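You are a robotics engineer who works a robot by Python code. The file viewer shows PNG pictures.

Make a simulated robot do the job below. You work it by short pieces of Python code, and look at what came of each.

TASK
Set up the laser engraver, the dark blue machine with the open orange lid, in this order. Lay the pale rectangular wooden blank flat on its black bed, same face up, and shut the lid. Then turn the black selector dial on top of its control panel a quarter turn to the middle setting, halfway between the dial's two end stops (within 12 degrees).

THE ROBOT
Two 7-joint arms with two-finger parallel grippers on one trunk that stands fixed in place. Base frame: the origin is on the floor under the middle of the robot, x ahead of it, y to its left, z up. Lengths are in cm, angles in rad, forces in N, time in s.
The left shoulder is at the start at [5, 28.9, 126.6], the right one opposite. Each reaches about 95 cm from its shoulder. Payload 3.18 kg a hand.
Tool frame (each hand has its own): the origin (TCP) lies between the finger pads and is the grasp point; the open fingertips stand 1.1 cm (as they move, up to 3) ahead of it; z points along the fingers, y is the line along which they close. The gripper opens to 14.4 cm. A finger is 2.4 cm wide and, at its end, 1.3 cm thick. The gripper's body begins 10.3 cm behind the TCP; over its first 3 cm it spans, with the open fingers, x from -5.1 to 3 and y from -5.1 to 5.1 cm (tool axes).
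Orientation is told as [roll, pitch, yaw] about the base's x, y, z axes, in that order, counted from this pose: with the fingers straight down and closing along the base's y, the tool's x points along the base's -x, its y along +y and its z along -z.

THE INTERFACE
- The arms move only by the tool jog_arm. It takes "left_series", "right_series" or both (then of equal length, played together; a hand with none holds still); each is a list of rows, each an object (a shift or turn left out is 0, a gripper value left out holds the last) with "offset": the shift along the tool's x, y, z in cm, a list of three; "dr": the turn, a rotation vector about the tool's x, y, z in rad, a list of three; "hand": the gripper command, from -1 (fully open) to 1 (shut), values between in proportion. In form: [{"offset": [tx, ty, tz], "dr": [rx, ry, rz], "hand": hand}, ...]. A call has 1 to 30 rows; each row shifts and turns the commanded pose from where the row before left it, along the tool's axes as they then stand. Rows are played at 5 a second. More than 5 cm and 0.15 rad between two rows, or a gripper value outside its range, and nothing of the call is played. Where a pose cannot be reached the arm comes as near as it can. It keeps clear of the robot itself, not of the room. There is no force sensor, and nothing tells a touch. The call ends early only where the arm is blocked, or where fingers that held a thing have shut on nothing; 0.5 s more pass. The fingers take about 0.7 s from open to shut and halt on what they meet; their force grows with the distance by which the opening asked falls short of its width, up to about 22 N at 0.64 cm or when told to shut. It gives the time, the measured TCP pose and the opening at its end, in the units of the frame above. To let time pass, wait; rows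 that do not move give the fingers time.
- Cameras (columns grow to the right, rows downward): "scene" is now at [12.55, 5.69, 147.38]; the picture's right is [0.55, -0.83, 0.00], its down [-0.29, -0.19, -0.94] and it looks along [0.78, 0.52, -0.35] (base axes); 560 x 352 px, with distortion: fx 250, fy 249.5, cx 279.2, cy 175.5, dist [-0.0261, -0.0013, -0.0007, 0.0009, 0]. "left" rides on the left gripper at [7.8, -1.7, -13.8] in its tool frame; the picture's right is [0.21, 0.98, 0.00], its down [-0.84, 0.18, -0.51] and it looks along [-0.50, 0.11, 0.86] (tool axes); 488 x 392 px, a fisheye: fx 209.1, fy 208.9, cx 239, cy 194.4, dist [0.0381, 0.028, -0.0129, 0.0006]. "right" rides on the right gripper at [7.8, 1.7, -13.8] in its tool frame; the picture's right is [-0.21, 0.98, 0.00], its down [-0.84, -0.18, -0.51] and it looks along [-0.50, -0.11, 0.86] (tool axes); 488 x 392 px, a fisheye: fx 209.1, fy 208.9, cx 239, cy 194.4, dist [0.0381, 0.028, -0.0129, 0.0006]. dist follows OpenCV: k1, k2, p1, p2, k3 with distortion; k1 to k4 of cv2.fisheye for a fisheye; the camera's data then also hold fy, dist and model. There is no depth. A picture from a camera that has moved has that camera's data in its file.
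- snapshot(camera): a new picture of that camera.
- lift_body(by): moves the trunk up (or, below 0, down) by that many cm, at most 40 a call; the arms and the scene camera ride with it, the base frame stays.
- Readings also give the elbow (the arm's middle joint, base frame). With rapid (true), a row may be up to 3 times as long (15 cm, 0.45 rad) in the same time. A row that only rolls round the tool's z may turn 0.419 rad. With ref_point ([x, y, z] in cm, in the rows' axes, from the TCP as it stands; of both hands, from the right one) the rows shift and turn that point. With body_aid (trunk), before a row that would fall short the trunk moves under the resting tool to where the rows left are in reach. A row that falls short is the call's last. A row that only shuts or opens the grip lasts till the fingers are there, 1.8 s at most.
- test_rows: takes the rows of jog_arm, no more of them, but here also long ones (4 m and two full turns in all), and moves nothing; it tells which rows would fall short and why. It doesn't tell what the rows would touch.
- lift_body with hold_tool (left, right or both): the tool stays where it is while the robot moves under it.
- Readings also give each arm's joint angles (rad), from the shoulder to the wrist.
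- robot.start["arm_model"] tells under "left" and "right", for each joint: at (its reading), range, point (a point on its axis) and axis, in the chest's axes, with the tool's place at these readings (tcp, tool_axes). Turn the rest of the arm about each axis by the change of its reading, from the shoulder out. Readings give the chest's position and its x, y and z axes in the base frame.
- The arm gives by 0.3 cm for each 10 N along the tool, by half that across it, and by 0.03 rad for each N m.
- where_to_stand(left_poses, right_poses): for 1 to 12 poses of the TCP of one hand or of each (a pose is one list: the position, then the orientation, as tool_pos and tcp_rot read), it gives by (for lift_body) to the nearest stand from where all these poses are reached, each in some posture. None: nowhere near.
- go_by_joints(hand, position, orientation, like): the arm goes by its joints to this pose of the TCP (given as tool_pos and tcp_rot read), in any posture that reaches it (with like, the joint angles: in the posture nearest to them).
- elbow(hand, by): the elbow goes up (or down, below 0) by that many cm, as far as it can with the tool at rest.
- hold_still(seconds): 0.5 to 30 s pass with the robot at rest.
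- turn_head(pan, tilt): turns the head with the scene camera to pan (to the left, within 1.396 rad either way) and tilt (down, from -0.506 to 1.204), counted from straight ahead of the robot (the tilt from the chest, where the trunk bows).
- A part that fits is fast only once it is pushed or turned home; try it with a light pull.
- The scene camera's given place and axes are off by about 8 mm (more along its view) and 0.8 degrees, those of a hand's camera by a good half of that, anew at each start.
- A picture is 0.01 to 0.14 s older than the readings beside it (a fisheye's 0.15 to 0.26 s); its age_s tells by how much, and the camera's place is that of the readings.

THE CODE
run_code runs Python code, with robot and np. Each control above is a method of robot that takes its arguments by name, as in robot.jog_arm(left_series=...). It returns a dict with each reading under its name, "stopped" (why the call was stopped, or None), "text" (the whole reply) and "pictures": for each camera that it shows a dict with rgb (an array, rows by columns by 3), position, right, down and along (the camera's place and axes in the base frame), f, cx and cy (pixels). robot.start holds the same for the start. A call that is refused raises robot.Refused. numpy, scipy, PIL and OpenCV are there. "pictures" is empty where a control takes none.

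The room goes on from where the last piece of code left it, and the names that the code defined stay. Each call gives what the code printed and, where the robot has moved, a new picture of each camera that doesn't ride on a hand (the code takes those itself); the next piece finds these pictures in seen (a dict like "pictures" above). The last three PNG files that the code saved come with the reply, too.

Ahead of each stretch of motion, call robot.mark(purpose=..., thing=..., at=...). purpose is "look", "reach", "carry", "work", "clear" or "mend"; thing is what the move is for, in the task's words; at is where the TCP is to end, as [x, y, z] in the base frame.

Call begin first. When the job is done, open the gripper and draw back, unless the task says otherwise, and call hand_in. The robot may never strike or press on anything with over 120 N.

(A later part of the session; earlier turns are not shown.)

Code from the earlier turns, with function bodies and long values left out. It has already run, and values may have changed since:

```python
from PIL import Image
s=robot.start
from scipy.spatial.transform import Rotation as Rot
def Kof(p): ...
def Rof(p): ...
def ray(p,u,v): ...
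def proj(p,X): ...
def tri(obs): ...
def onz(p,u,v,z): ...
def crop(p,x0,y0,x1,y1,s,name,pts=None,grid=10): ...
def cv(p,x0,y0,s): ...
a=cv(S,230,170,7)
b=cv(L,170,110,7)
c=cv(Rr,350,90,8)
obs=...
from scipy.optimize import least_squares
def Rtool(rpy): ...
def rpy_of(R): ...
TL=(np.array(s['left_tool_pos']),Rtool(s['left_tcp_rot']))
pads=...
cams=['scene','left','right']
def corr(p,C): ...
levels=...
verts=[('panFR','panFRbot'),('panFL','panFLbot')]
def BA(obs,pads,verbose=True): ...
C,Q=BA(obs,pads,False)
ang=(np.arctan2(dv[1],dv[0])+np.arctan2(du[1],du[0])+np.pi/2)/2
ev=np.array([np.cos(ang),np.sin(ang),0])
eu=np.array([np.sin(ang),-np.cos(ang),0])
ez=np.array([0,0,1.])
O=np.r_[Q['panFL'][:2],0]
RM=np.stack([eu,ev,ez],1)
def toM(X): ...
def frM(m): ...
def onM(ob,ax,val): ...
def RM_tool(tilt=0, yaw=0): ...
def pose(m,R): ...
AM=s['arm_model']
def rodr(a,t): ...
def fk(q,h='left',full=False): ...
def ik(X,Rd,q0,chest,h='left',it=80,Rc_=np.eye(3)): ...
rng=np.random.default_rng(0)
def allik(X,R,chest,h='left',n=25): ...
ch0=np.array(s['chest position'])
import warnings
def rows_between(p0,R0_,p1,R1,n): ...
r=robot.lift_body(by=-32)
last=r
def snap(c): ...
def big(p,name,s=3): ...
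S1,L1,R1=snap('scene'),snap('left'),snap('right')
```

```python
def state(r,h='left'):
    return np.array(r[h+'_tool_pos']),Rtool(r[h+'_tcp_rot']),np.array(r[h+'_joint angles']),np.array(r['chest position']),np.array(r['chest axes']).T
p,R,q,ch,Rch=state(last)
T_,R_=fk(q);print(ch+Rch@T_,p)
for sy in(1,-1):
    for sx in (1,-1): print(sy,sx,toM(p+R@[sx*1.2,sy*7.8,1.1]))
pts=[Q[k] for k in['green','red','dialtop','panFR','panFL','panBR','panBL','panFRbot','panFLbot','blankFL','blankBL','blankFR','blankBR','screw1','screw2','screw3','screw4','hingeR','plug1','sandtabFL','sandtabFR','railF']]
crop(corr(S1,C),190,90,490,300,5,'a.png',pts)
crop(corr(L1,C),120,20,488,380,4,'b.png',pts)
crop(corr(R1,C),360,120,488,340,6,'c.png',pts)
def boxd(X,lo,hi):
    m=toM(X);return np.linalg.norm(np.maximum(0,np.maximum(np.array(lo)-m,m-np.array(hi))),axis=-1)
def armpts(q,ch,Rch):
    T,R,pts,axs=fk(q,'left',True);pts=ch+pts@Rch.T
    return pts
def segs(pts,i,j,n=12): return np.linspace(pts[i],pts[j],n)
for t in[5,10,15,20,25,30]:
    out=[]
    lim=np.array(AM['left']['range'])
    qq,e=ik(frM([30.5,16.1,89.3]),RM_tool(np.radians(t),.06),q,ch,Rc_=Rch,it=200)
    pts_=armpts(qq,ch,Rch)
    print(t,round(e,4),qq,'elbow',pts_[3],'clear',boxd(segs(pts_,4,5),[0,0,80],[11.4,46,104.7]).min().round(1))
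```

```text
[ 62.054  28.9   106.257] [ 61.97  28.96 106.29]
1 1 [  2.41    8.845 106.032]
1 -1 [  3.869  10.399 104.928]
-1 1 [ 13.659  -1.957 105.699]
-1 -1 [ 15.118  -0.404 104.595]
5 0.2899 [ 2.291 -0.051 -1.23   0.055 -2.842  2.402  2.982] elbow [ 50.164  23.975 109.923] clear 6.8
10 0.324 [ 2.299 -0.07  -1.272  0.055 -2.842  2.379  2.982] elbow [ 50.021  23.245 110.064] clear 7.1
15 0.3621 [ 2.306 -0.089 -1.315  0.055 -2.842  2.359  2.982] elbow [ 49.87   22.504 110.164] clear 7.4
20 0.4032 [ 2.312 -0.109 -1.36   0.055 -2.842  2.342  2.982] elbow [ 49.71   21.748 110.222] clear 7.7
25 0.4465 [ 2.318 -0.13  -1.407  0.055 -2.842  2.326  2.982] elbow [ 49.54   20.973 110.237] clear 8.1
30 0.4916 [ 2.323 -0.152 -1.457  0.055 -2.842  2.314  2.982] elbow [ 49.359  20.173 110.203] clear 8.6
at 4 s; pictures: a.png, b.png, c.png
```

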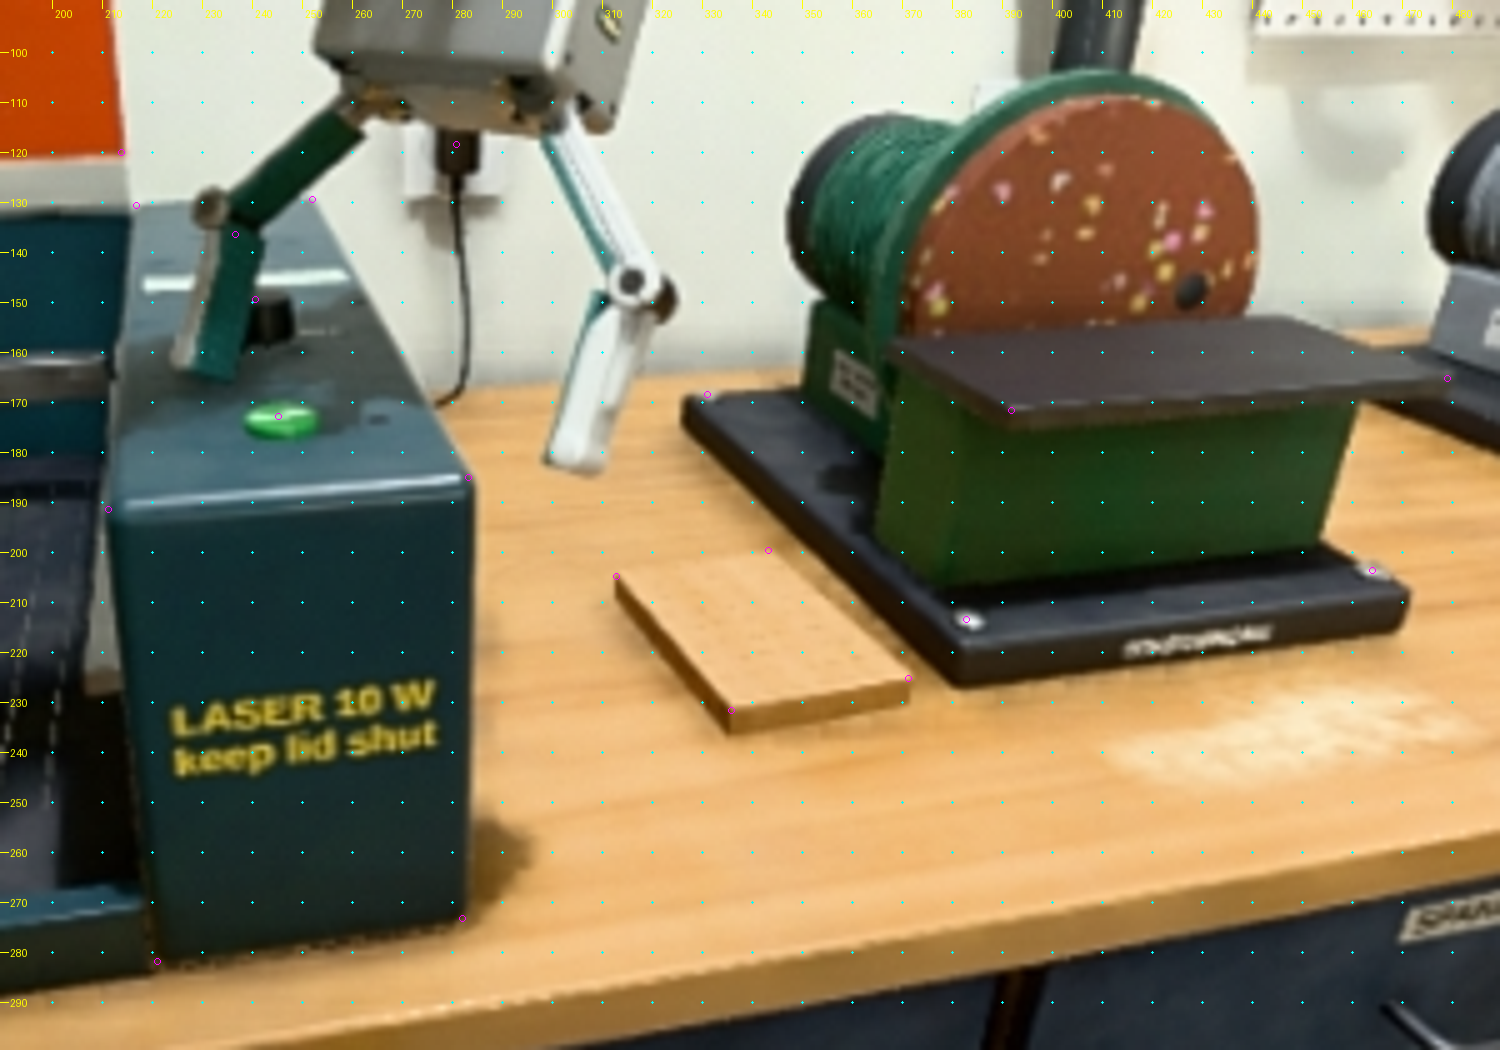

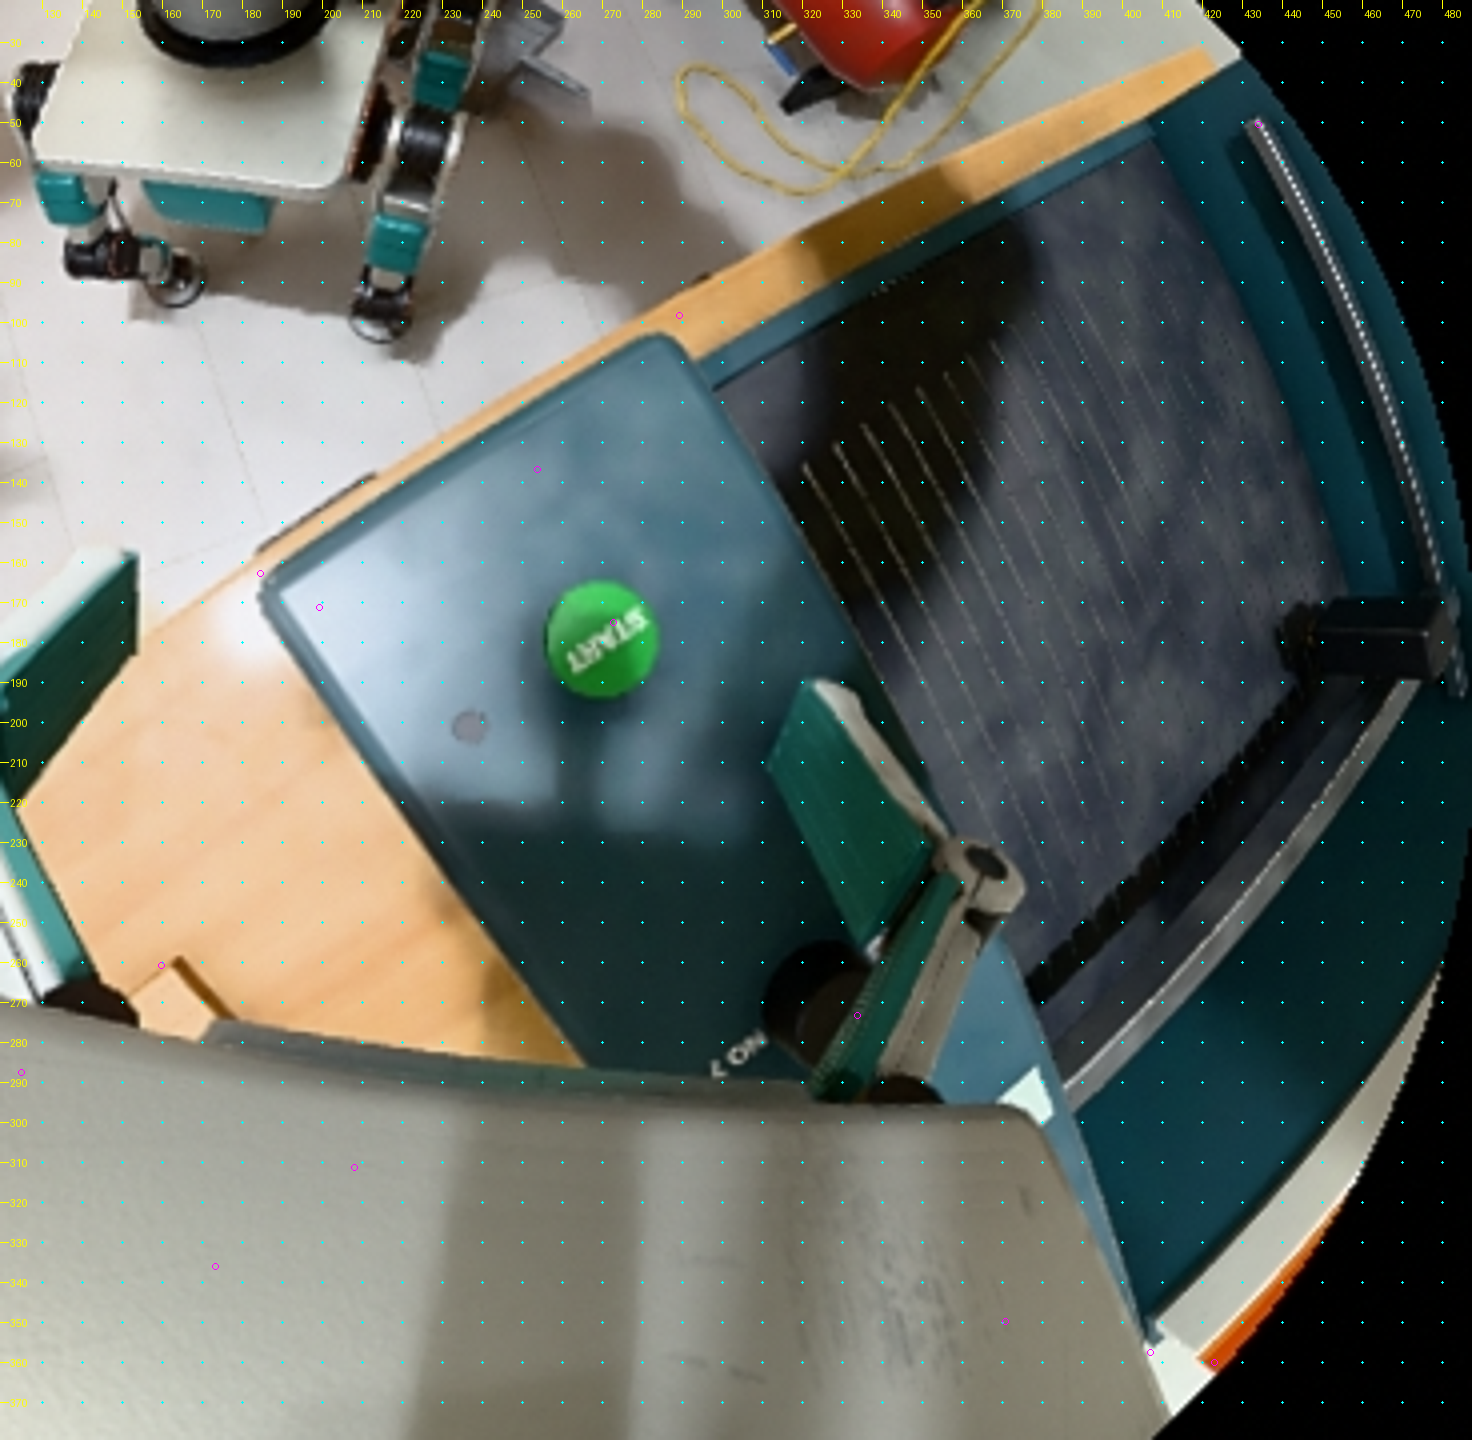

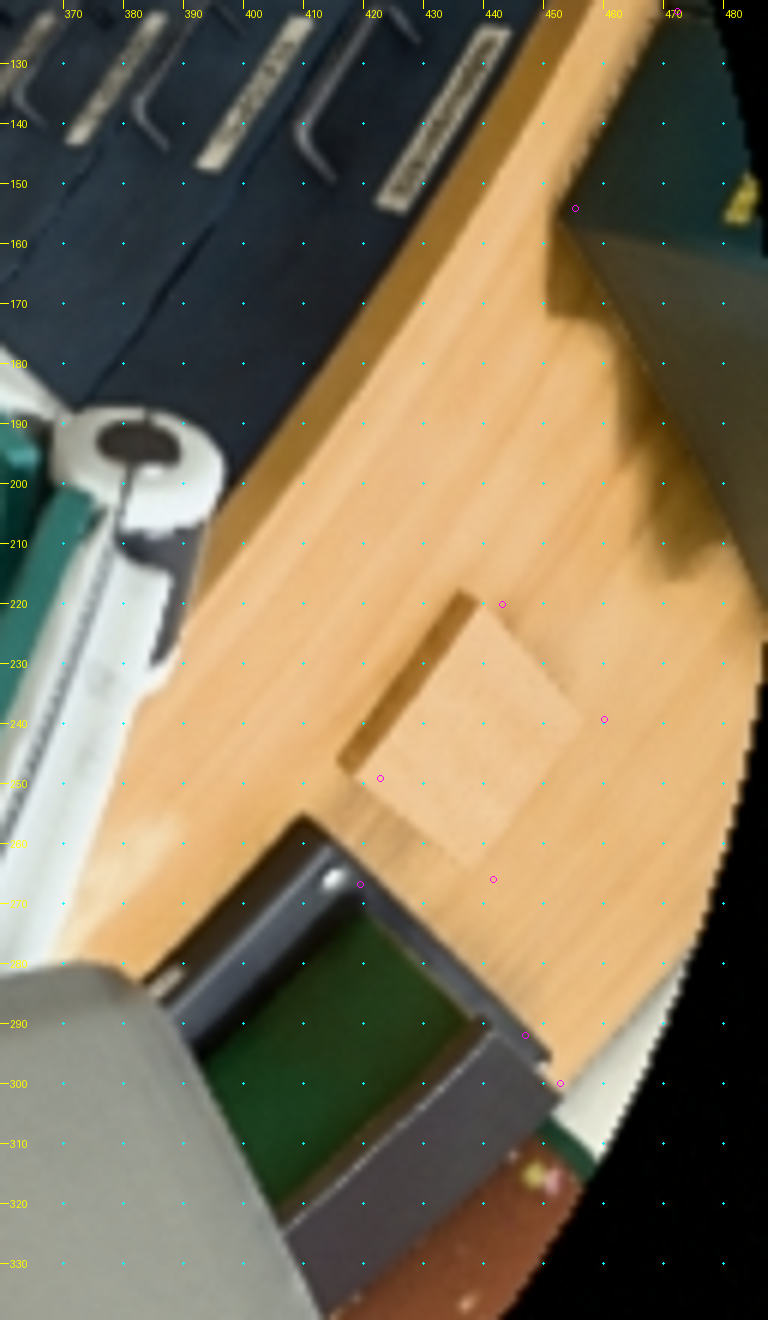

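```python
a6=cv(S1,190,90,5);b6=cv(L1,120,20,4);c6=cv(R1,360,120,6);aF1=cv(S1,0,0,3);bF1=cv(L1,0,0,3);cF1=cv(R1,0,0,3)
add={'green':[a6(281,417),b6(603,638)],
'blankFL':[a6(730,712),b6(171,965),c6(481,601)],'blankBL':[a6(618,576),c6(586,720)],'blankFR':[a6(909,679),c6(354,775)],'blankBR':[a6(770,551),c6(472,872)],
'screw1':[a6(970,620),c6(333,878)],'screw2':[a6(708,396)],'screw3':[a6(1374,571),bF1(174,1026)],'screw4':[aF1(1652,581)],
'sandtabFL':[a6(1011,410),c6(497,1032)],'hingeR':[a6(123,155),b6(1196,1360)],'railF':[b6(1256,122)],
'tleg':[bF1(220,372),cF1(517,411)],'st1':[bF1(27,511),cF1(343,631)],'st2':[bF1(86,577),cF1(443,762)],'sp1':[aF1(1528,635)],'sp2':[aF1(1618,617)]}
for k,v in add.items(): obs[k]=obs[k]+v
obs['led']=[a6(377,418),b6(470,727),a(500,545),b(414,377),c(572,438)]
C,Q=BA(obs,pads)
def setM():
    global ang,ev,eu,O,RM
    dv=(Q['panBR']-Q['panFR']+Q['panBL']-Q['panFL']);du=Q['hingeR']-Q['hingeL']+Q['panFR']-Q['wallFLo']
    ang=(np.arctan2(dv[1],dv[0])+np.arctan2(du[1],du[0])+np.pi/2)/2
    ev=np.array([np.cos(ang),np.sin(ang),0]);eu=np.array([np.sin(ang),-np.cos(ang),0])
    O=np.r_[Q['panFL'][:2],0];RM=np.stack([eu,ev,ez],1)
setM();print(np.degrees(ang),O)
for k in Q: print(k,toM(Q[k]))
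```

```text
scene [ 0.952  0.46  -0.874] [-1.108  0.982  0.013]
left [ 0.294  0.034 -1.029] [-0.072 -0.13   0.523]
right [ 0.109 -0.248 -0.847] [-0.458 -0.499 -0.224]
[0.033 0.286 0.087] [1.0, 0.9, 0.6, 0.4, 0.3, 0.6, 0.4, 1.5, 0.2, 1.1, 0.7] 239.21715784970382
green [ 60.152  31.84  104.838] [0.6, 0.7, 0.7, 0.1, 0.2]
red [ 80.026  51.46  105.228] [0.3, 0.3, 0.0]
dialtop [ 67.922  39.479 106.175] [0.1, 0.2, 0.1]
panFR [ 60.431  24.021 104.363] [0.7, 0.3, 1.0]
panFL [ 52.323  32.14  104.289] [0.7, 0.3, 0.6]
panBR [ 93.598  56.828 104.334] [0.3, 0.2, 0.2]
panBL [ 85.453  64.852 104.386] [0.3, 0.5, 1.0]
panFRbot [60.347 23.985 85.873] [0.6, 0.3, 1.1]
panFLbot [52.338 32.177 85.902] [0.6, 0.5, 1.0]
blankFL [77.605 19.942 86.715] [0.0, 0.8, 0.6, 0.2, 0.3, 0.9]
blankBL [86.646 30.09  86.855] [0.4, 0.8, 0.4, 0.6, 0.8]
blankFR [84.869 13.379 86.801] [0.6, 0.5, 0.6, 1.2]
blankBR [94.338 23.835 86.816] [0.5, 0.1, 0.8, 1.5]
screw1 [89.088 11.698 88.6  ] [0.6, 0.3, 0.6, 1.5]
screw2 [113.28   35.424  88.706] [0.3, 0.7, 0.3]
screw3 [106.997  -6.093  88.579] [0.2, 0.7, 0.5, 0.8, 2.7]
screw4 [130.311 -29.779  88.701] [0.3, 0.2, 0.3]
screw5 [154.11   -6.205  88.708] [0.3, 0.5]
screw6 [147.824 -47.849  88.679] [0.6, 0.8]
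sandtabFR [106.507  -6.658 100.397] [0.4, 0.4, 0.3]
sandtabFL [ 88.436  11.426 100.251] [0.1, 0.2, 0.9, 0.9]
plug1 [110.171  55.939 105.956] [0.3, 0.3, 0.2]
plug2 [ 39.906 126.907  95.082] [0.1, 0.2]
sp1 [115.974 -18.153  85.823] [0.4, 0.6, 0.5]
sp2 [124.676 -26.583  85.966] [0.6, 0.3, 0.6]
hingeL [ 48.546  96.888 108.3  ] [0.3, 0.2]
hingeR [ 82.432  62.55  108.345] [0.3, 0.2, 0.2, 0.6, 0.5]
wallFLo [ 16.875  67.723 104.121] [0.3, 0.6]
railF [21.096 68.066 97.02 ] [0.7, 0.8, 0.6]
hTL [ 53.038  75.86  150.739] [0.1, 0.0]
hTR [ 61.776  67.524 150.664] [0.5, 0.4]
hBL [ 53.29   76.191 147.835] [0.3, 0.2]
hBR [ 62.046  67.796 147.812] [0.3, 0.3]
lipR [ 66.789  47.141 145.198] [0.5, 0.3]
st1 [  81.917 -142.039   -3.805] [0.7, 0.2, 1.0, 1.5]
st2 [  95.012 -112.79    -1.049] [0.0, 0.4, 2.7, 30.5]
st3 [  94.443 -111.564    0.46 ] [0.1, 0.1]
tleg [ 41.189 -76.503  -0.499] [0.7, 1.1, 0.7, 1.3]
led [ 62.678  29.345 104.465] [0.6, 0.6, 0.7, 0.9, 1.0]
44.721053032926534 [52.323 32.14   0.   ]
green [  5.722   5.352 104.838]
red [  5.765  33.28  105.228]
dialtop [  5.761  16.248 106.175]
panFR [ 11.474   0.049 104.363]
panFL [  0.      0.    104.289]
panBR [ 11.501  46.699 104.334]
panBL [  0.069  46.558 104.386]
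panFRbot [11.44  -0.037 85.873]
panFLbot [-0.016  0.037 85.902]
blankFL [26.457  9.381 86.715]
blankBL [25.608 22.946 86.855]
blankFR [36.232  9.924 86.801]
blankBR [35.465 24.01  86.816]
screw1 [40.395 11.739 88.6  ]
screw2 [40.559 45.624 88.706]
screw3 [65.637 11.946 88.579]
screw4 [98.872 11.845 88.701]
screw5 [98.868 45.343 88.708]
screw6 [124.035  11.572  88.679]
sandtabFR [ 65.694  11.2   100.397]
sandtabFL [ 40.129  11.085 100.251]
plug1 [ 23.795  57.85  105.956]
plug2 [-76.073  57.861  95.082]
sp1 [80.523  9.838 85.823]
sp2 [92.636 10.089 85.966]
hingeL [-48.664  42.877 108.3  ]
hingeR [ -0.422  42.792 108.345]
wallFLo [-50.226  -0.149 104.121]
railF [-47.501   3.092  97.02 ]
hTL [-30.562  31.272 150.739]
hTR [-18.491  31.616 150.664]
hBL [-30.62   31.684 147.835]
hBR [-18.493  31.998 147.812]
lipR [ -0.48   20.835 145.198]
st1 [ 144.585 -101.533   -3.805]
st2 [133.016 -71.648  -1.049]
st3 [131.745 -71.19    0.46 ]
tleg [ 69.361 -84.359  -0.499]
led [  9.272   5.391 104.465]
at 4 s; pictures: none, as the robot has not moved
```

```python
Bc=np.mean([Q[k] for k in['blankFL','blankBL','blankFR','blankBR']],0)
for t in[10,15,20,25,30]:
    for qq in allik(Bc+[0,0,1.5],RM_tool(np.radians(t),.06),ch,n=0): pass
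    lim=np.array(AM['left']['range'])
    for _ in range(8):
        qq,e=ik(Bc+[0,0,1.5],RM_tool(np.radians(t),.06),rng.uniform(lim[:,0],lim[:,1]),ch,Rc_=Rch,it=80)
        if e<3e-3:
            pts_=armpts(qq,ch,Rch)
            print(t,qq,'elbow',pts_[3],'clear',boxd(segs(pts_,4,5),[0,0,80],[11.4,46,104.7]).min().round(1))
print(robot.test_rows(left_series=rows_between(p,R,p+[0,0,6],R,4))['text'])
print(robot.test_rows(left_series=rows_between(p,R,p+[0,0,10],Rtool([0,0.1,0]),4))['text'])
```

```text
10 [ 2.038 -0.17   0.095  0.433  0.63  -2.37   1.804] elbow [ 51.037  22.893 102.962] clear 3.3
10 [ 2.424 -0.03  -2.546  0.439 -1.252  1.771 -2.572] elbow [ 50.053  25.926 111.129] clear 8.9
15 [ 2.499 -0.353  2.546  0.633 -2.196 -1.553  1.299] elbow [ 47.778  17.837 113.081] clear 12.4
20 [ 2.405  0.125 -2.046  0.76  -1.929  1.771 -2.281] elbow [ 49.976  30.536 111.637] clear 8.0
20 [ 1.867 -0.182 -0.084  0.76   0.718 -2.508  1.908] elbow [50.651 21.922 96.833] clear 4.4
20 [ 2.533  0.018 -2.494  0.761 -1.39   1.554 -2.262] elbow [ 48.797  27.543 115.029] clear 10.8
25 [ 2.183  0.185 -1.46   0.862 -2.734  2.106 -2.405] elbow [ 51.126  32.392 105.43 ] clear 2.5
25 [ 2.559  0.027 -2.475  0.864  2.527 -1.503  1.878] elbow [ 48.414  27.804 115.945] clear 10.8
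25 [ 1.982  0.108 -0.94   0.864  2.841  2.402 -2.748] elbow [51.5   30.167 99.633] clear 0.0
30 [ 1.75  -0.224 -0.118  0.946  0.51  -2.463  1.839] elbow [49.572 20.312 92.799] clear 6.5
30 [ 1.764 -0.152 -0.267  0.947  0.731 -2.521  1.963] elbow [50.09  22.453 93.069] clear 4.7
left hand would fall short: row 2, 3, 4 (row 2: joint 3, 6 at its end (1 is at the shoulder); short by 1.7 cm and 0.0 rad; the last pose is in reach with the trunk moved by 15.0 cm; with body_aid the robot looks for a place from which the rows are in reach)
every row is in reach
at 4 s; pictures: scene
```

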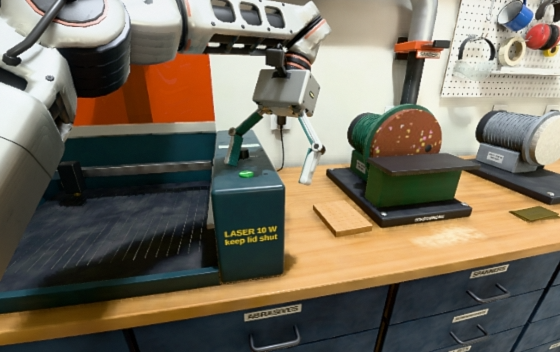

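```python
from scipy.sparse import lil_matrix
obs['st2']=obs['st2'][:3];obs.pop('st3',None)
PE={}
def corr(p,C,pe=None):
    e=C[p['cam']].copy(); 
    if pe is None: pe=PE.get(id(p))
    if pe is not None: e[:6]+=pe
    q=dict(p); U,_,Vt=np.linalg.svd(Rof(p));R=U@Vt
    q['position']=np.array(p['position'])+R@e[:3]; R2=R@Rot.from_rotvec(e[3:6]).as_matrix()
    q['right'],q['down'],q['along']=R2.T
    if len(e)>6: q['f']=p['f']*(1+e[6]);q['fy']=p['fy']*(1+e[6]);q['cx']=p['cx']+e[7];q['cy']=p['cy']+e[8]
    return q
def BA(obs,pads,verbose=True,fs=0.005,cs=1.0):
    keys=list(obs);ki={k:i for i,k in enumerate(keys)}; X0=np.array([Q[k] if k in Q else tri(obs[k])[0] for k in keys])
    pics={}
    for k in keys:
        for p,u,v in obs[k]: pics.setdefault(id(p),(p,[],[]));pics[id(p)][1].append(ki[k]);pics[id(p)][2].append((u,v))
    ids=list(pics);n0=30+6*len(ids)
    def un(x): return {c:x[9*i:9*i+9] for i,c in enumerate(cams)},x[27:30],dict(zip(ids,x[30:n0].reshape(-1,6))),x[n0:].reshape(-1,3)
    def f(x,lab=None):
        C,pp,pe,X=un(x); r=[]; cc={}
        for i in ids:
            p,kk,uv=pics[i];cc[i]=corr(p,C,pe[i]);e=proj(cc[i],X[kk])-uv;r.append(e.ravel()/0.5);r.append(pe[i]/[.1,.1,.1,.002,.002,.002])
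            if lab is not None:
                for k_,e_ in zip(kk,e): lab.setdefault(keys[k_],[]).append(round(float(np.hypot(*e_)),1))
        for (p,u,v),(t,R),sx,sy,w in pads:
            Xp=t+R@np.array([sx*(1.15+pp[0]),sy*(w/2+pp[1]),1.1+pp[2]]); e=proj(corr(p,C,np.zeros(6)) if p['cam']!='scene' else cc[id(p)],Xp)[0]-[u,v]; r.append(e/1.2)
            if lab is not None: lab.setdefault('pads',[]).append(round(float(np.hypot(*e)),1))
        r.append(pp/0.1)
        r.append(C['scene']/[.5,.5,.8,.01,.01,.01,fs,cs,cs])
        for h in('left','right'): r.append(C[h]/[.3,.3,.45,.006,.006,.006,fs,cs,cs])
        for g in levels:
            z=np.array([X[ki[k]][2] for k in g if k in ki]); r.append((z-z.mean())/0.15)
        for k1,k2 in verts: r.append((X[ki[k1]]-X[ki[k2]])[:2]/0.15)
        r.append([(X[ki[k]][2]-1)/2 for k in['st1','st2','tleg']])
        return np.concatenate(r)
    sol=least_squares(f,np.r_[np.zeros(n0),X0.ravel()],loss='soft_l1',f_scale=2,x_scale='jac',max_nfev=25)
    lab={};f(sol.x,lab);C,pp,pe,X=un(sol.x);PE.update(pe);Qn=dict(zip(keys,X))
    for c_ in cams: print(c_,C[c_][:3],np.degrees(C[c_][3:6]),C[c_][6:])
    print(pp,lab.get('pads'),sol.cost)
    return C,Qn,lab
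C,Q,lab=BA(obs,pads);setM();print(np.degrees(ang),O)
for k in Q: print(k,Q[k],toM(Q[k]),lab[k])
pts_=armpts(q,ch,Rch)
crop(corr(S1,C),0,0,340,220,4,'a.png',np.r_[segs(pts_,2,3),segs(pts_,3,4,3),segs(pts_,4,5),pts_[6:]])
print(pts_,Rch@fk(q,'left',True)[3][3],S1['position'])
```

```text
scene [ 0.988  0.118 -0.422] [-1.334  0.774  0.003] [-0.004 -0.596 -0.894]
left [ 0.282  0.037 -0.423] [-0.249 -0.211  0.493] [-0.006 -0.172  0.334]
right [ 0.07  -0.273 -0.344] [-0.364 -0.105 -0.277] [-0.001  0.968 -0.695]
[-0.001  0.083  0.042] [0.7, 0.7, 0.4, 0.6, 0.1, 0.5, 0.3, 1.2, 0.9, 0.5, 0.7] 53.80008970626342
44.8133687097264 [52.556 32.351  0.   ]
green [ 60.219  31.854 104.663] [  5.754   5.086 104.663] [0.2, 0.2, 0.2, 0.1, 0.1]
red [ 80.423  51.834 104.684] [  5.819  33.5   104.684] [0.3, 0.2, 0.1]
dialtop [ 68.195  39.712 105.755] [  5.8    16.282 105.755] [0.2, 0.1, 0.3]
panFR [ 60.708  24.195 103.953] [ 11.532   0.034 103.953] [0.1, 0.1, 0.4]
panFL [ 52.556  32.351 103.882] [  0.      0.    103.882] [0.1, 0.2, 0.1]
panBR [ 94.008  57.193 103.852] [ 11.592  46.914 103.852] [0.4, 0.4, 0.2]
panBL [ 85.8    65.273 103.908] [  0.076  46.787 103.908] [0.3, 0.5, 0.8]
panFRbot [60.615 24.162 85.321] [11.489 -0.055 85.321] [0.4, 0.4, 0.8]
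panFLbot [52.56  32.4   85.351] [-0.032  0.037 85.351] [0.3, 0.3, 0.7]
blankFL [77.732 19.963 86.467] [26.532  9.129 86.467] [0.1, 0.2, 0.5, 0.3, 0.1, 0.1]
blankBL [86.827 30.211 86.539] [25.673 22.803 86.539] [0.2, 0.5, 0.0, 0.1, 0.4]
blankFR [85.117 13.487 86.485] [36.331  9.803 86.485] [0.4, 0.5, 0.2, 0.4]
blankBR [94.505 23.972 86.514] [35.51  23.853 86.514] [0.4, 0.2, 0.1, 0.4]
screw1 [89.437 11.837 88.175] [40.547 11.705 88.175] [0.4, 0.2, 0.3, 0.4]
screw2 [113.619  35.592  88.136] [40.738 45.603 88.136] [0.2, 0.4, 0.2]
screw3 [107.399  -6.096  88.116] [65.928 11.808 88.116] [0.3, 0.5, 0.1, 0.4, 0.7]
screw4 [131.025 -29.862  88.005] [99.439 11.818 88.005] [0.3, 0.2, 0.1]
screw5 [154.725  -6.266  88.016] [99.404 45.262 88.016] [0.3, 0.4]
screw6 [148.58  -48.069  87.998] [124.729  11.439  87.998] [0.3, 0.4]
sandtabFR [106.961  -6.643  99.906] [66.008 11.112 99.906] [0.1, 0.4, 0.3]
sandtabFL [ 88.668  11.571 100.02 ] [ 40.194  10.972 100.02 ] [0.3, 0.3, 0.3, 0.2]
plug1 [111.034  56.522 105.205] [ 24.068  58.52  105.205] [0.2, 0.3, 0.2]
plug2 [ 39.816 128.401  94.274] [-77.118  58.658  94.274] [0.0, 0.1]
sp1 [116.459 -18.163  85.241] [80.874  9.73  85.241] [0.2, 0.4, 0.5]
sp2 [125.164 -26.607  85.377] [92.999  9.955 85.377] [0.3, 0.1, 0.4]
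hingeL [ 48.595  97.598 107.857] [-49.079  43.176 107.857] [0.3, 0.3]
hingeR [ 82.748  62.986 107.89 ] [ -0.454  43.009 107.89 ] [0.3, 0.2, 0.2, 0.3, 0.1]
wallFLo [ 16.843  67.882 104.078] [-50.376  -0.293 104.078] [0.2, 0.3]
railF [21.034 68.361 96.656] [-47.763   3.017  96.656] [0.2, 0.9, 0.2]
hTL [ 53.006  75.744 150.651] [-30.467  30.902 150.651] [0.3, 0.2]
hTR [ 61.671  67.345 150.57 ] [-18.401  31.129 150.57 ] [0.3, 0.2]
hBL [ 53.262  76.103 147.754] [-30.54   31.337 147.754] [0.0, 0.0]
hBR [ 61.962  67.662 147.726] [-18.421  31.559 147.726] [0.1, 0.1]
lipR [ 66.6    47.039 145.15 ] [ -0.522  20.314 145.15 ] [0.5, 0.3]
st1 [  81.654 -139.852   -1.323] [ 142.67  -100.727   -1.323] [0.2, 0.5, 0.5, 0.4]
st2 [  94.584 -111.925   -0.776] [131.972 -71.872  -0.776] [0.4, 0.1, 0.6]
tleg [ 41.531 -76.052   0.494] [ 69.131 -84.224   0.494] [0.1, 0.9, 0.2, 0.5]
led [ 62.72   29.383 104.285] [  9.269   5.118 104.285] [0.4, 0.6, 0.4, 0.3, 0.4]
[[ 15.021  21.47  101.145]
 [ 15.021  28.77  101.149]
 [ 22.229  31.898 108.728]
 [ 41.254  37.425 125.064]
 [ 51.954  35.8   127.907]
 [ 73.655  28.677 128.514]
 [ 71.113  28.726 123.637]] [ 0.27   0.772 -0.575] [ 28.45   5.64 120.98]
at 4 s; pictures: a.png
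```

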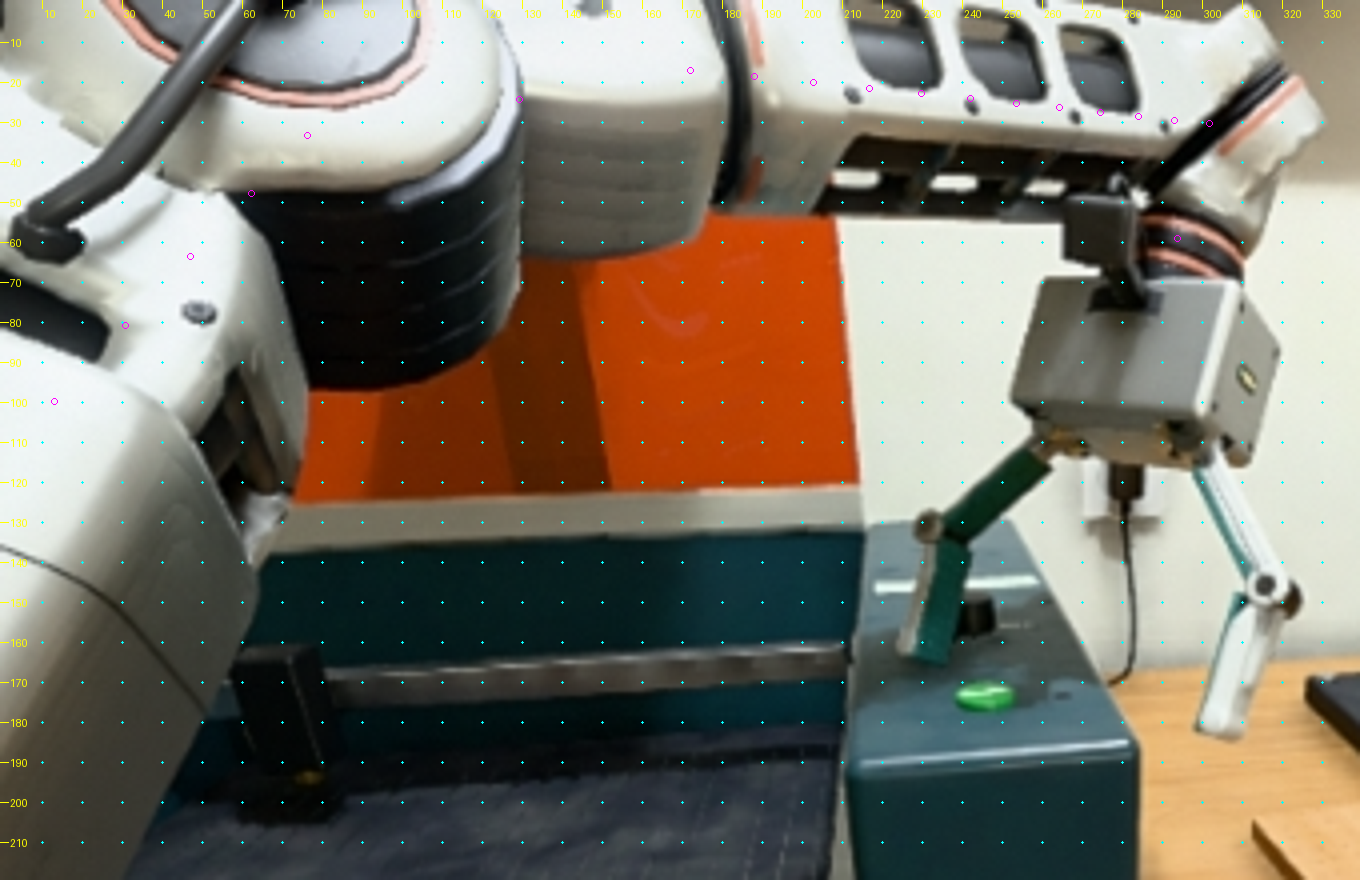

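```python
from scipy.interpolate import CubicSpline, PchipInterpolator
from scipy.spatial.transform import RotationSpline, Slerp
def hw(w): return float(np.clip(1-2*w/14.4,-1,1))
def to_rows(p0,R0_,poses,hands=None):
    rows=[];p_,R_=p0,R0_
    for i,(p1,R1_) in enumerate(poses):
        row={'offset':[float(x) for x in R_.T@(p1-p_)],'dr':[float(x) for x in Rot.from_matrix(R_.T@R1_).as_rotvec()]}
        if hands is not None and hands[i] is not None: row['hand']=float(hands[i])
        rows.append(row);p_,R_=p1,R1_
    return rows
def path(way,vmax=3.5,wmax=0.125,nmin=3,ramp=0.22):
    # smooth path through waypoints [(p,R)...], first is the present pose
    ps=np.array([w[0] for w in way]);Rs=Rot.from_matrix([w[1] for w in way])
    d=[max(np.linalg.norm(ps[i+1]-ps[i])/vmax,(Rs[i].inv()*Rs[i+1]).magnitude()/wmax,1e-3) for i in range(len(way)-1)]
    t=np.r_[0,np.cumsum(d)];fp=PchipInterpolator(t,toM(ps)) if len(way)>2 else (lambda x:toM(ps[0])+np.outer(np.atleast_1d(x)/t[-1],toM(ps[1])-toM(ps[0])))
    fr=Slerp(t,Rs)
    tt=np.linspace(0,t[-1],400);P_=fp(tt);R_=fr(tt)
    ds=np.maximum(np.linalg.norm(np.diff(P_,axis=0),axis=1)/vmax,(R_[:-1].inv()*R_[1:]).magnitude()/wmax);sA=np.r_[0,np.cumsum(ds)]
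    n=max(nmin,int(np.ceil(sA[-1]+min(3,sA[-1]*0.6))))
    x=(np.arange(n)+.5);k=min(3,n/2.5);w=np.minimum(1,np.minimum(x,n-x)/k);sq=np.cumsum(w)/w.sum()*sA[-1]
    tq=np.clip(np.interp(sq,sA,tt),0,t[-1])
    return list(zip(frM(fp(tq)),fr(tq).as_matrix()))
PAN=([0,0,80],[11.55,46.9,104.7])
def sim(poses,q,ch,Rch,every=2):
    for i,(p1,R1_) in enumerate(poses):
        q,e=ik(p1,R1_,q,ch,Rc_=Rch)
        pts_=armpts(q,ch,Rch)
        if i%every==0 or i==len(poses)-1 or e>3e-3: print(i,toM(p1).round(1),round(e,3),q.round(2),'elb',toM(pts_[3]).round(1),'clr',boxd(np.r_[segs(pts_,3,4),segs(pts_,4,5)],*PAN).min().round(1))
    return q
FL=Rot.from_euler('z',np.pi).as_matrix()
def RT(tilt_deg=0,yaw_deg=0): return RM_tool(np.radians(tilt_deg),np.radians(yaw_deg))@FL
bm={k:toM(Q['blank'+k]) for k in['FL','BL','FR','BR']};Bm=np.mean(list(bm.values()),0)
dl=bm['BL']-bm['FL']+bm['BR']-bm['FR'];byaw=np.degrees(np.arctan2(-dl[0],dl[1]));print(Bm,byaw)
Rg=RT(20,byaw);pg=frM(Bm+[0,-1.5,1.5])
w1=(p+[0.5,-0.5,8],Rtool([0,0.12,0]))
P1=path([(p,R),w1]);q1=sim(P1,q,ch,Rch)
ph=pg-13*Rg[:,2]
mid=Slerp([0,1],Rot.from_matrix([w1[1],Rg]))(0.6).as_matrix()
P2=path([w1,(frM([24,8,111]),mid),(ph,Rg)]);print(len(P2));q2=sim(P2,q1,ch,Rch)
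P3=path([(ph,Rg),(pg,Rg)]);q3=sim(P3,q2,ch,Rch)
allp=P1[1::2]+P2[1::2]+P2[-1:]+P3
print(robot.test_rows(left_series=to_rows(p,R,allp))['text'])
```

```text
[31.011 16.397 86.501] 3.468930404893363
0 [  9.1   4.3 107. ] 0.0 [ 2.9   0.31 -2.47  1.   -1.73  2.8   2.3 ] elb [-12.4  -4.3 125.4] clr 23.6
2 [  9.5   4.3 111.6] 0.0 [ 2.95  0.42 -2.21  1.06 -1.84  2.7   2.51] elb [-16.1  -3.8 126.2] clr 26.6
4 [  9.7   4.3 114.3] 0.0 [ 2.95  0.47 -2.04  1.09 -1.97  2.7   2.57] elb [-17.7  -3.2 126.1] clr 27.6
22
0 [ 10.    4.3 114.3] 0.0 [ 2.95  0.46 -2.05  1.07 -1.96  2.7   2.54] elb [-17.4  -3.4 126.2] clr 27.5
2 [ 11.9   4.8 114.2] 0.0 [ 2.94  0.37 -2.12  0.98 -1.95  2.71  2.32] elb [-14.6  -4.8 126.7] clr 26.7
4 [ 14.5   5.4 113.9] 0.0 [ 2.92  0.24 -2.23  0.83 -1.93  2.71  1.99] elb [-10.5  -6.8 126.7] clr 25.3
6 [ 17.1   6.1 113.4] 0.0 [ 2.88  0.13 -2.32  0.69 -1.91  2.72  1.68] elb [ -6.7  -8.6 125.9] clr 23.8
8 [ 19.6   6.7 112.7] 0.0 [ 2.83  0.03 -2.39  0.56 -1.91  2.71  1.38] elb [ -3.3 -10.  124.4] clr 22.4
10 [ 21.9   7.4 111.9] 0.0 [ 2.77 -0.06 -2.44  0.42 -1.91  2.69  1.1 ] elb [ -0.3 -11.2 122.5] clr 21.0
12 [ 24.1   8.  110.9] 0.001 [ 2.7  -0.13 -2.48  0.27 -1.91  2.67  0.84] elb [  2.3 -12.1 120.1] clr 19.6
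14 [ 26.2   8.7 109.2] 0.001 [ 2.67 -0.13 -2.39  0.31 -1.87  2.49  0.78] elb [  2.7 -12.1 119.5] clr 19.1
16 [ 28.1   9.3 106.4] 0.0 [ 2.68 -0.07 -2.27  0.5  -1.82  2.26  0.83] elb [  1.3 -10.6 120.1] clr 18.7
18 [ 30.  10. 103.] 0.0 [ 2.65 -0.01 -2.19  0.64 -1.8   2.07  0.8 ] elb [  0.3  -8.9 119.5] clr 17.3
20 [ 31.1  10.4 100.5] 0.0 [ 2.63  0.02 -2.15  0.72 -1.79  1.97  0.76] elb [ -0.1  -7.7 118.8] clr 16.1
21 [ 31.3  10.5 100.2] 0.0 [ 2.62  0.03 -2.15  0.72 -1.79  1.95  0.75] elb [ -0.2  -7.6 118.7] clr 15.9
0 [31.3 10.7 99.5] 0.0 [ 2.61  0.04 -2.14  0.74 -1.8   1.94  0.77] elb [ -0.3  -7.3 118.4] clr 15.5
2 [31.1 12.7 94.1] 0.0 [ 2.54  0.09 -2.13  0.81 -1.81  1.83  0.86] elb [ -0.7  -5.1 116. ] clr 12.5
4 [31.  14.6 88.7] 0.0 [ 2.46  0.12 -2.13  0.83 -1.83  1.73  0.92] elb [ -0.8  -3.6 113.2] clr 9.0
5 [31.  14.9 88. ] 0.0 [ 2.45  0.12 -2.13  0.83 -1.83  1.72  0.93] elb [ -0.8  -3.4 112.8] clr 8.6
left hand would fall short: row 8, 9 (row 8: the arm would meet the robot's body; short by 1.1 cm and 0.105 rad; another posture of the arm reaches the last pose; with body_aid the robot looks for a place from which the rows are in reach)
at 4 s; pictures: scene
```

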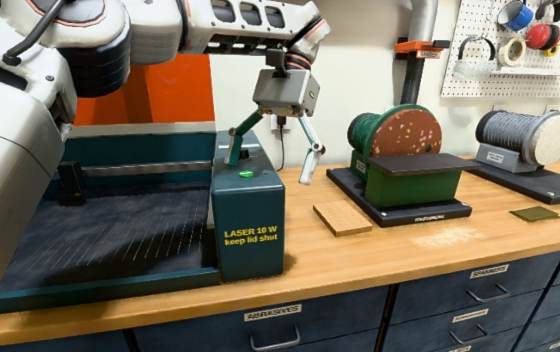

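```python
def Rdir(zdir,yaw):
    # tool z along zdir (base), spun by yaw about vertical first
    z=np.array(zdir,float);z/=np.linalg.norm(z);ax=np.cross([0,0,-1],z);n=np.linalg.norm(ax)
    Rt=Rot.from_rotvec(ax/n*np.arccos(-z[2])).as_matrix() if n>1e-9 else np.eye(3)
    return Rt@Rtool([0,0,yaw])
w1=(p+[0.5,-0.5,7],Rtool([0,0.12,0]))
P1=path([(p,R),w1]);q1=sim(P1,q,ch,Rch,9)
for m_,zd in [([22,3,110],[0.28,0.15,-1]),([23,5,109],[0.25,0.15,-1])]:
    mid=Rdir(zd,np.radians(-70))
    P2=path([w1,(frM(m_),mid),(ph,Rg)],wmax=0.14);print(len(P2));q2=sim(P2,q1,ch,Rch)
    tips=np.array([[pp_+RR@[sx*1.2,sy*8.3,1.5] for sx in(1,-1) for sy in(1,-1)] for pp_,RR in P2]);print('tipclr',boxd(tips,*PAN).min(1).round(1))
    allp=P1[1::2]+P1[-1:]+P2+P3[1::2]
    print(len(allp),robot.test_rows(left_series=to_rows(p,R,allp))['text'])
```

```text
0 [  9.1   4.3 106.9] 0.0 [ 2.9   0.31 -2.46  1.   -1.73  2.8   2.31] elb [-12.4  -4.3 125.3] clr 23.5
4 [  9.7   4.3 113.3] 0.0 [ 2.95  0.48 -2.05  1.12 -1.9   2.63  2.64] elb [-18.1  -2.9 125.9] clr 27.5
20
0 [ 10.    4.2 113.3] 0.0 [ 2.95  0.48 -2.05  1.12 -1.9   2.62  2.63] elb [-17.9  -3.  126. ] clr 27.5
2 [ 11.9   3.8 113.2] 0.0 [ 2.94  0.43 -2.04  1.12 -1.9   2.57  2.51] elb [-16.5  -3.7 126.3] clr 27.0
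4 [ 14.6   3.3 112.7] 0.0 [ 2.92  0.38 -2.    1.14 -1.9   2.47  2.37] elb [-14.8  -4.4 126.4] clr 26.3
6 [ 17.3   3.1 111.9] 0.0 [ 2.9   0.36 -1.95  1.17 -1.91  2.35  2.24] elb [-13.6  -4.5 126.1] clr 25.5
8 [ 19.9   3.  110.9] 0.0 [ 2.87  0.35 -1.91  1.23 -1.92  2.23  2.12] elb [-13.   -4.3 125.6] clr 24.6
10 [ 22.5   3.  109.8] 0.0 [ 2.84  0.34 -1.88  1.25 -1.92  2.12  1.96] elb [-12.1  -4.  124.9] clr 23.5
12 [ 24.9   3.9 108. ] 0.0 [ 2.8   0.26 -1.93  1.14 -1.9   2.1   1.65] elb [ -9.1  -5.  124.2] clr 21.9
14 [ 27.3   5.8 105.6] 0.0 [ 2.74  0.18 -1.98  1.02 -1.89  2.06  1.33] elb [ -6.   -5.7 122.7] clr 19.8
16 [ 29.6   8.3 102.6] 0.0 [ 2.67  0.11 -2.03  0.87 -1.89  2.02  1.  ] elb [ -2.8  -6.4 120.4] clr 17.2
18 [ 31.1  10.2 100.5] 0.0 [ 2.61  0.05 -2.07  0.74 -1.89  2.    0.77] elb [ -0.5  -7.  118.4] clr 15.4
19 [ 31.3  10.5 100.2] 0.0 [ 2.6   0.04 -2.07  0.73 -1.89  1.99  0.74] elb [ -0.2  -7.1 118.1] clr 15.2
tipclr [ 7.   7.1  7.2  7.3  7.4  7.5  8.2  7.8  7.5  7.2  7.   6.9  6.9  7.4
  8.1  8.8  9.7 10.6 11.2 11.3]
26 every row is in reach
20
0 [ 10.    4.3 113.3] 0.0 [ 2.95  0.47 -2.05  1.12 -1.9   2.62  2.62] elb [-17.9  -3.  126. ] clr 27.4
2 [ 12.2   4.3 113. ] 0.0 [ 2.93  0.42 -2.05  1.09 -1.9   2.57  2.49] elb [-15.9  -3.8 126.2] clr 26.6
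4 [ 15.3   4.4 112.3] 0.0 [ 2.9   0.36 -2.02  1.08 -1.9   2.47  2.32] elb [-13.7  -4.4 126.1] clr 25.5
6 [ 18.3   4.6 111.3] 0.0 [ 2.87  0.33 -1.98  1.09 -1.91  2.35  2.18] elb [-12.3  -4.6 125.6] clr 24.4
8 [ 21.    4.8 110.1] 0.0 [ 2.84  0.32 -1.93  1.13 -1.91  2.23  2.05] elb [-11.4  -4.3 124.9] clr 23.4
10 [ 23.5   5.1 108.7] 0.0 [ 2.8   0.31 -1.91  1.16 -1.91  2.12  1.89] elb [-10.6  -4.  124.1] clr 22.2
12 [ 25.8   5.9 107. ] 0.0 [ 2.76  0.23 -1.95  1.05 -1.9   2.1   1.58] elb [ -7.6  -5.  123.2] clr 20.6
14 [ 28.    7.3 104.8] 0.0 [ 2.71  0.16 -2.    0.94 -1.89  2.07  1.28] elb [ -4.8  -5.9 121.8] clr 18.7
16 [ 29.9   9.  102.3] 0.0 [ 2.65  0.09 -2.04  0.82 -1.89  2.03  0.97] elb [ -2.1  -6.6 119.9] clr 16.7
18 [ 31.1  10.3 100.5] 0.001 [ 2.61  0.05 -2.07  0.74 -1.89  2.    0.77] elb [ -0.5  -7.  118.3] clr 15.3
19 [ 31.3  10.5 100.2] 0.0 [ 2.6   0.04 -2.07  0.73 -1.89  1.99  0.74] elb [ -0.2  -7.1 118.1] clr 15.2
tipclr [ 7.   7.   7.   6.9  6.9  7.1  7.8  7.5  7.3  7.2  7.2  7.4  7.7  8.2
  8.7  9.3 10.  10.7 11.2 11.3]
26 every row is in reach
at 4 s; pictures: scene
```

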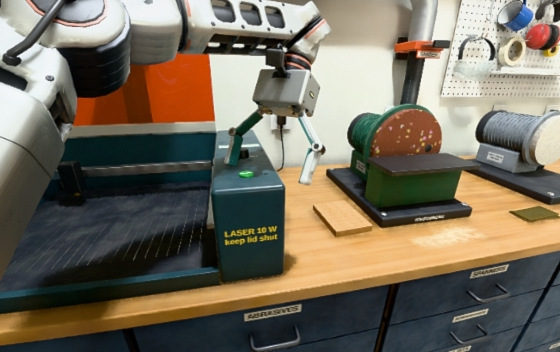

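```python
def fl(X): return [float(round(x,1)) for x in X]
def play(poses,hands=None,start=None,**kw):
    global last,cmd
    p0,R0_=start if start is not None else state(last)[:2]
    last=robot.jog_arm(left_series=to_rows(p0,R0_,poses,hands),**kw);cmd=poses[-1]
    p1,R1_,q1,ch1,Rch1=state(last)
    print('stop:',last['stopped'],'| M',toM(p1),'err',(p1-poses[-1][0])@RM,'rot err',Rot.from_matrix(poses[-1][1].T@R1_).as_rotvec(),'w',last['left_width'],'\n q',q1,'elbow',toM(last['left_elbow']),'chest',ch1)
    return last['stopped'] is None
robot.mark(purpose='mend',thing='laser engraver control panel: lift the hand off it',at=fl(w1[0]))
if play(P1):
    robot.mark(purpose='reach',thing='pale rectangular wooden blank',at=fl(pg))
    play(P2,[hw(14.4+(11.4-14.4)*min(1,(i+1)/6)) for i in range(len(P2))])
print(last['text'])
S2,L2,R2=snap('scene'),snap('left'),snap('right');T2=state(last)[:2]
big(S2,'a.png');big(L2,'b.png')
```

```text
stop: None | M [  9.67    4.283 113.37 ] err [-0.078 -0.007  0.08 ] rot err [ 0.015 -0.007  0.009] w 14.4 
 q [ 2.965  0.483 -2.086  1.129 -1.826  2.569  2.67 ] elbow [-18.646  -3.432 126.31 ] chest [ 13.04   0.02 102.14]
stop: None | M [ 31.414  10.562 100.15 ] err [ 0.134  0.103 -0.067] rot err [ 0.    -0.003  0.002] w 11.38 
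 q [ 2.601  0.028 -2.103  0.707 -1.848  1.977  0.738] elbow [  0.24   -7.394 118.04 ] chest [ 13.03   0.03 102.15]
clock: 9.8
left_tool_pos: [82.19, 17.51, 100.15]
left_tcp_rot: [-0.001, 0.346, -2.301]
left_width: 11.38
left_joint angles: [2.601, 0.028, -2.103, 0.707, -1.848, 1.977, 0.738]
left_elbow: [47.48, 26.97, 118.04]
right_tool_pos: [53.33, -28.76, 110.99]
right_tcp_rot: [0.0, 0.241, -0.003]
right_width: 14.35
right_joint angles: [2.904, 0.682, -1.845, 1.473, -2.051, 2.854, 2.737]
right_elbow: [35.61, -49.72, 123.17]
left joints allow a turn about the tool's z of: [3.665, -2.269]
trunk travel left (down, up): [-10.0, 26.9]
chest position: [13.03, 0.03, 102.15]
chest axes: [[0.8762, -0.0001, -0.482], [0.0, 1.0, -0.0002], [0.482, 0.0001, 0.8762]]
head pan, tilt: [0.586, 0.356]
at 10 s; pictures: scene, a.png, b.png
```

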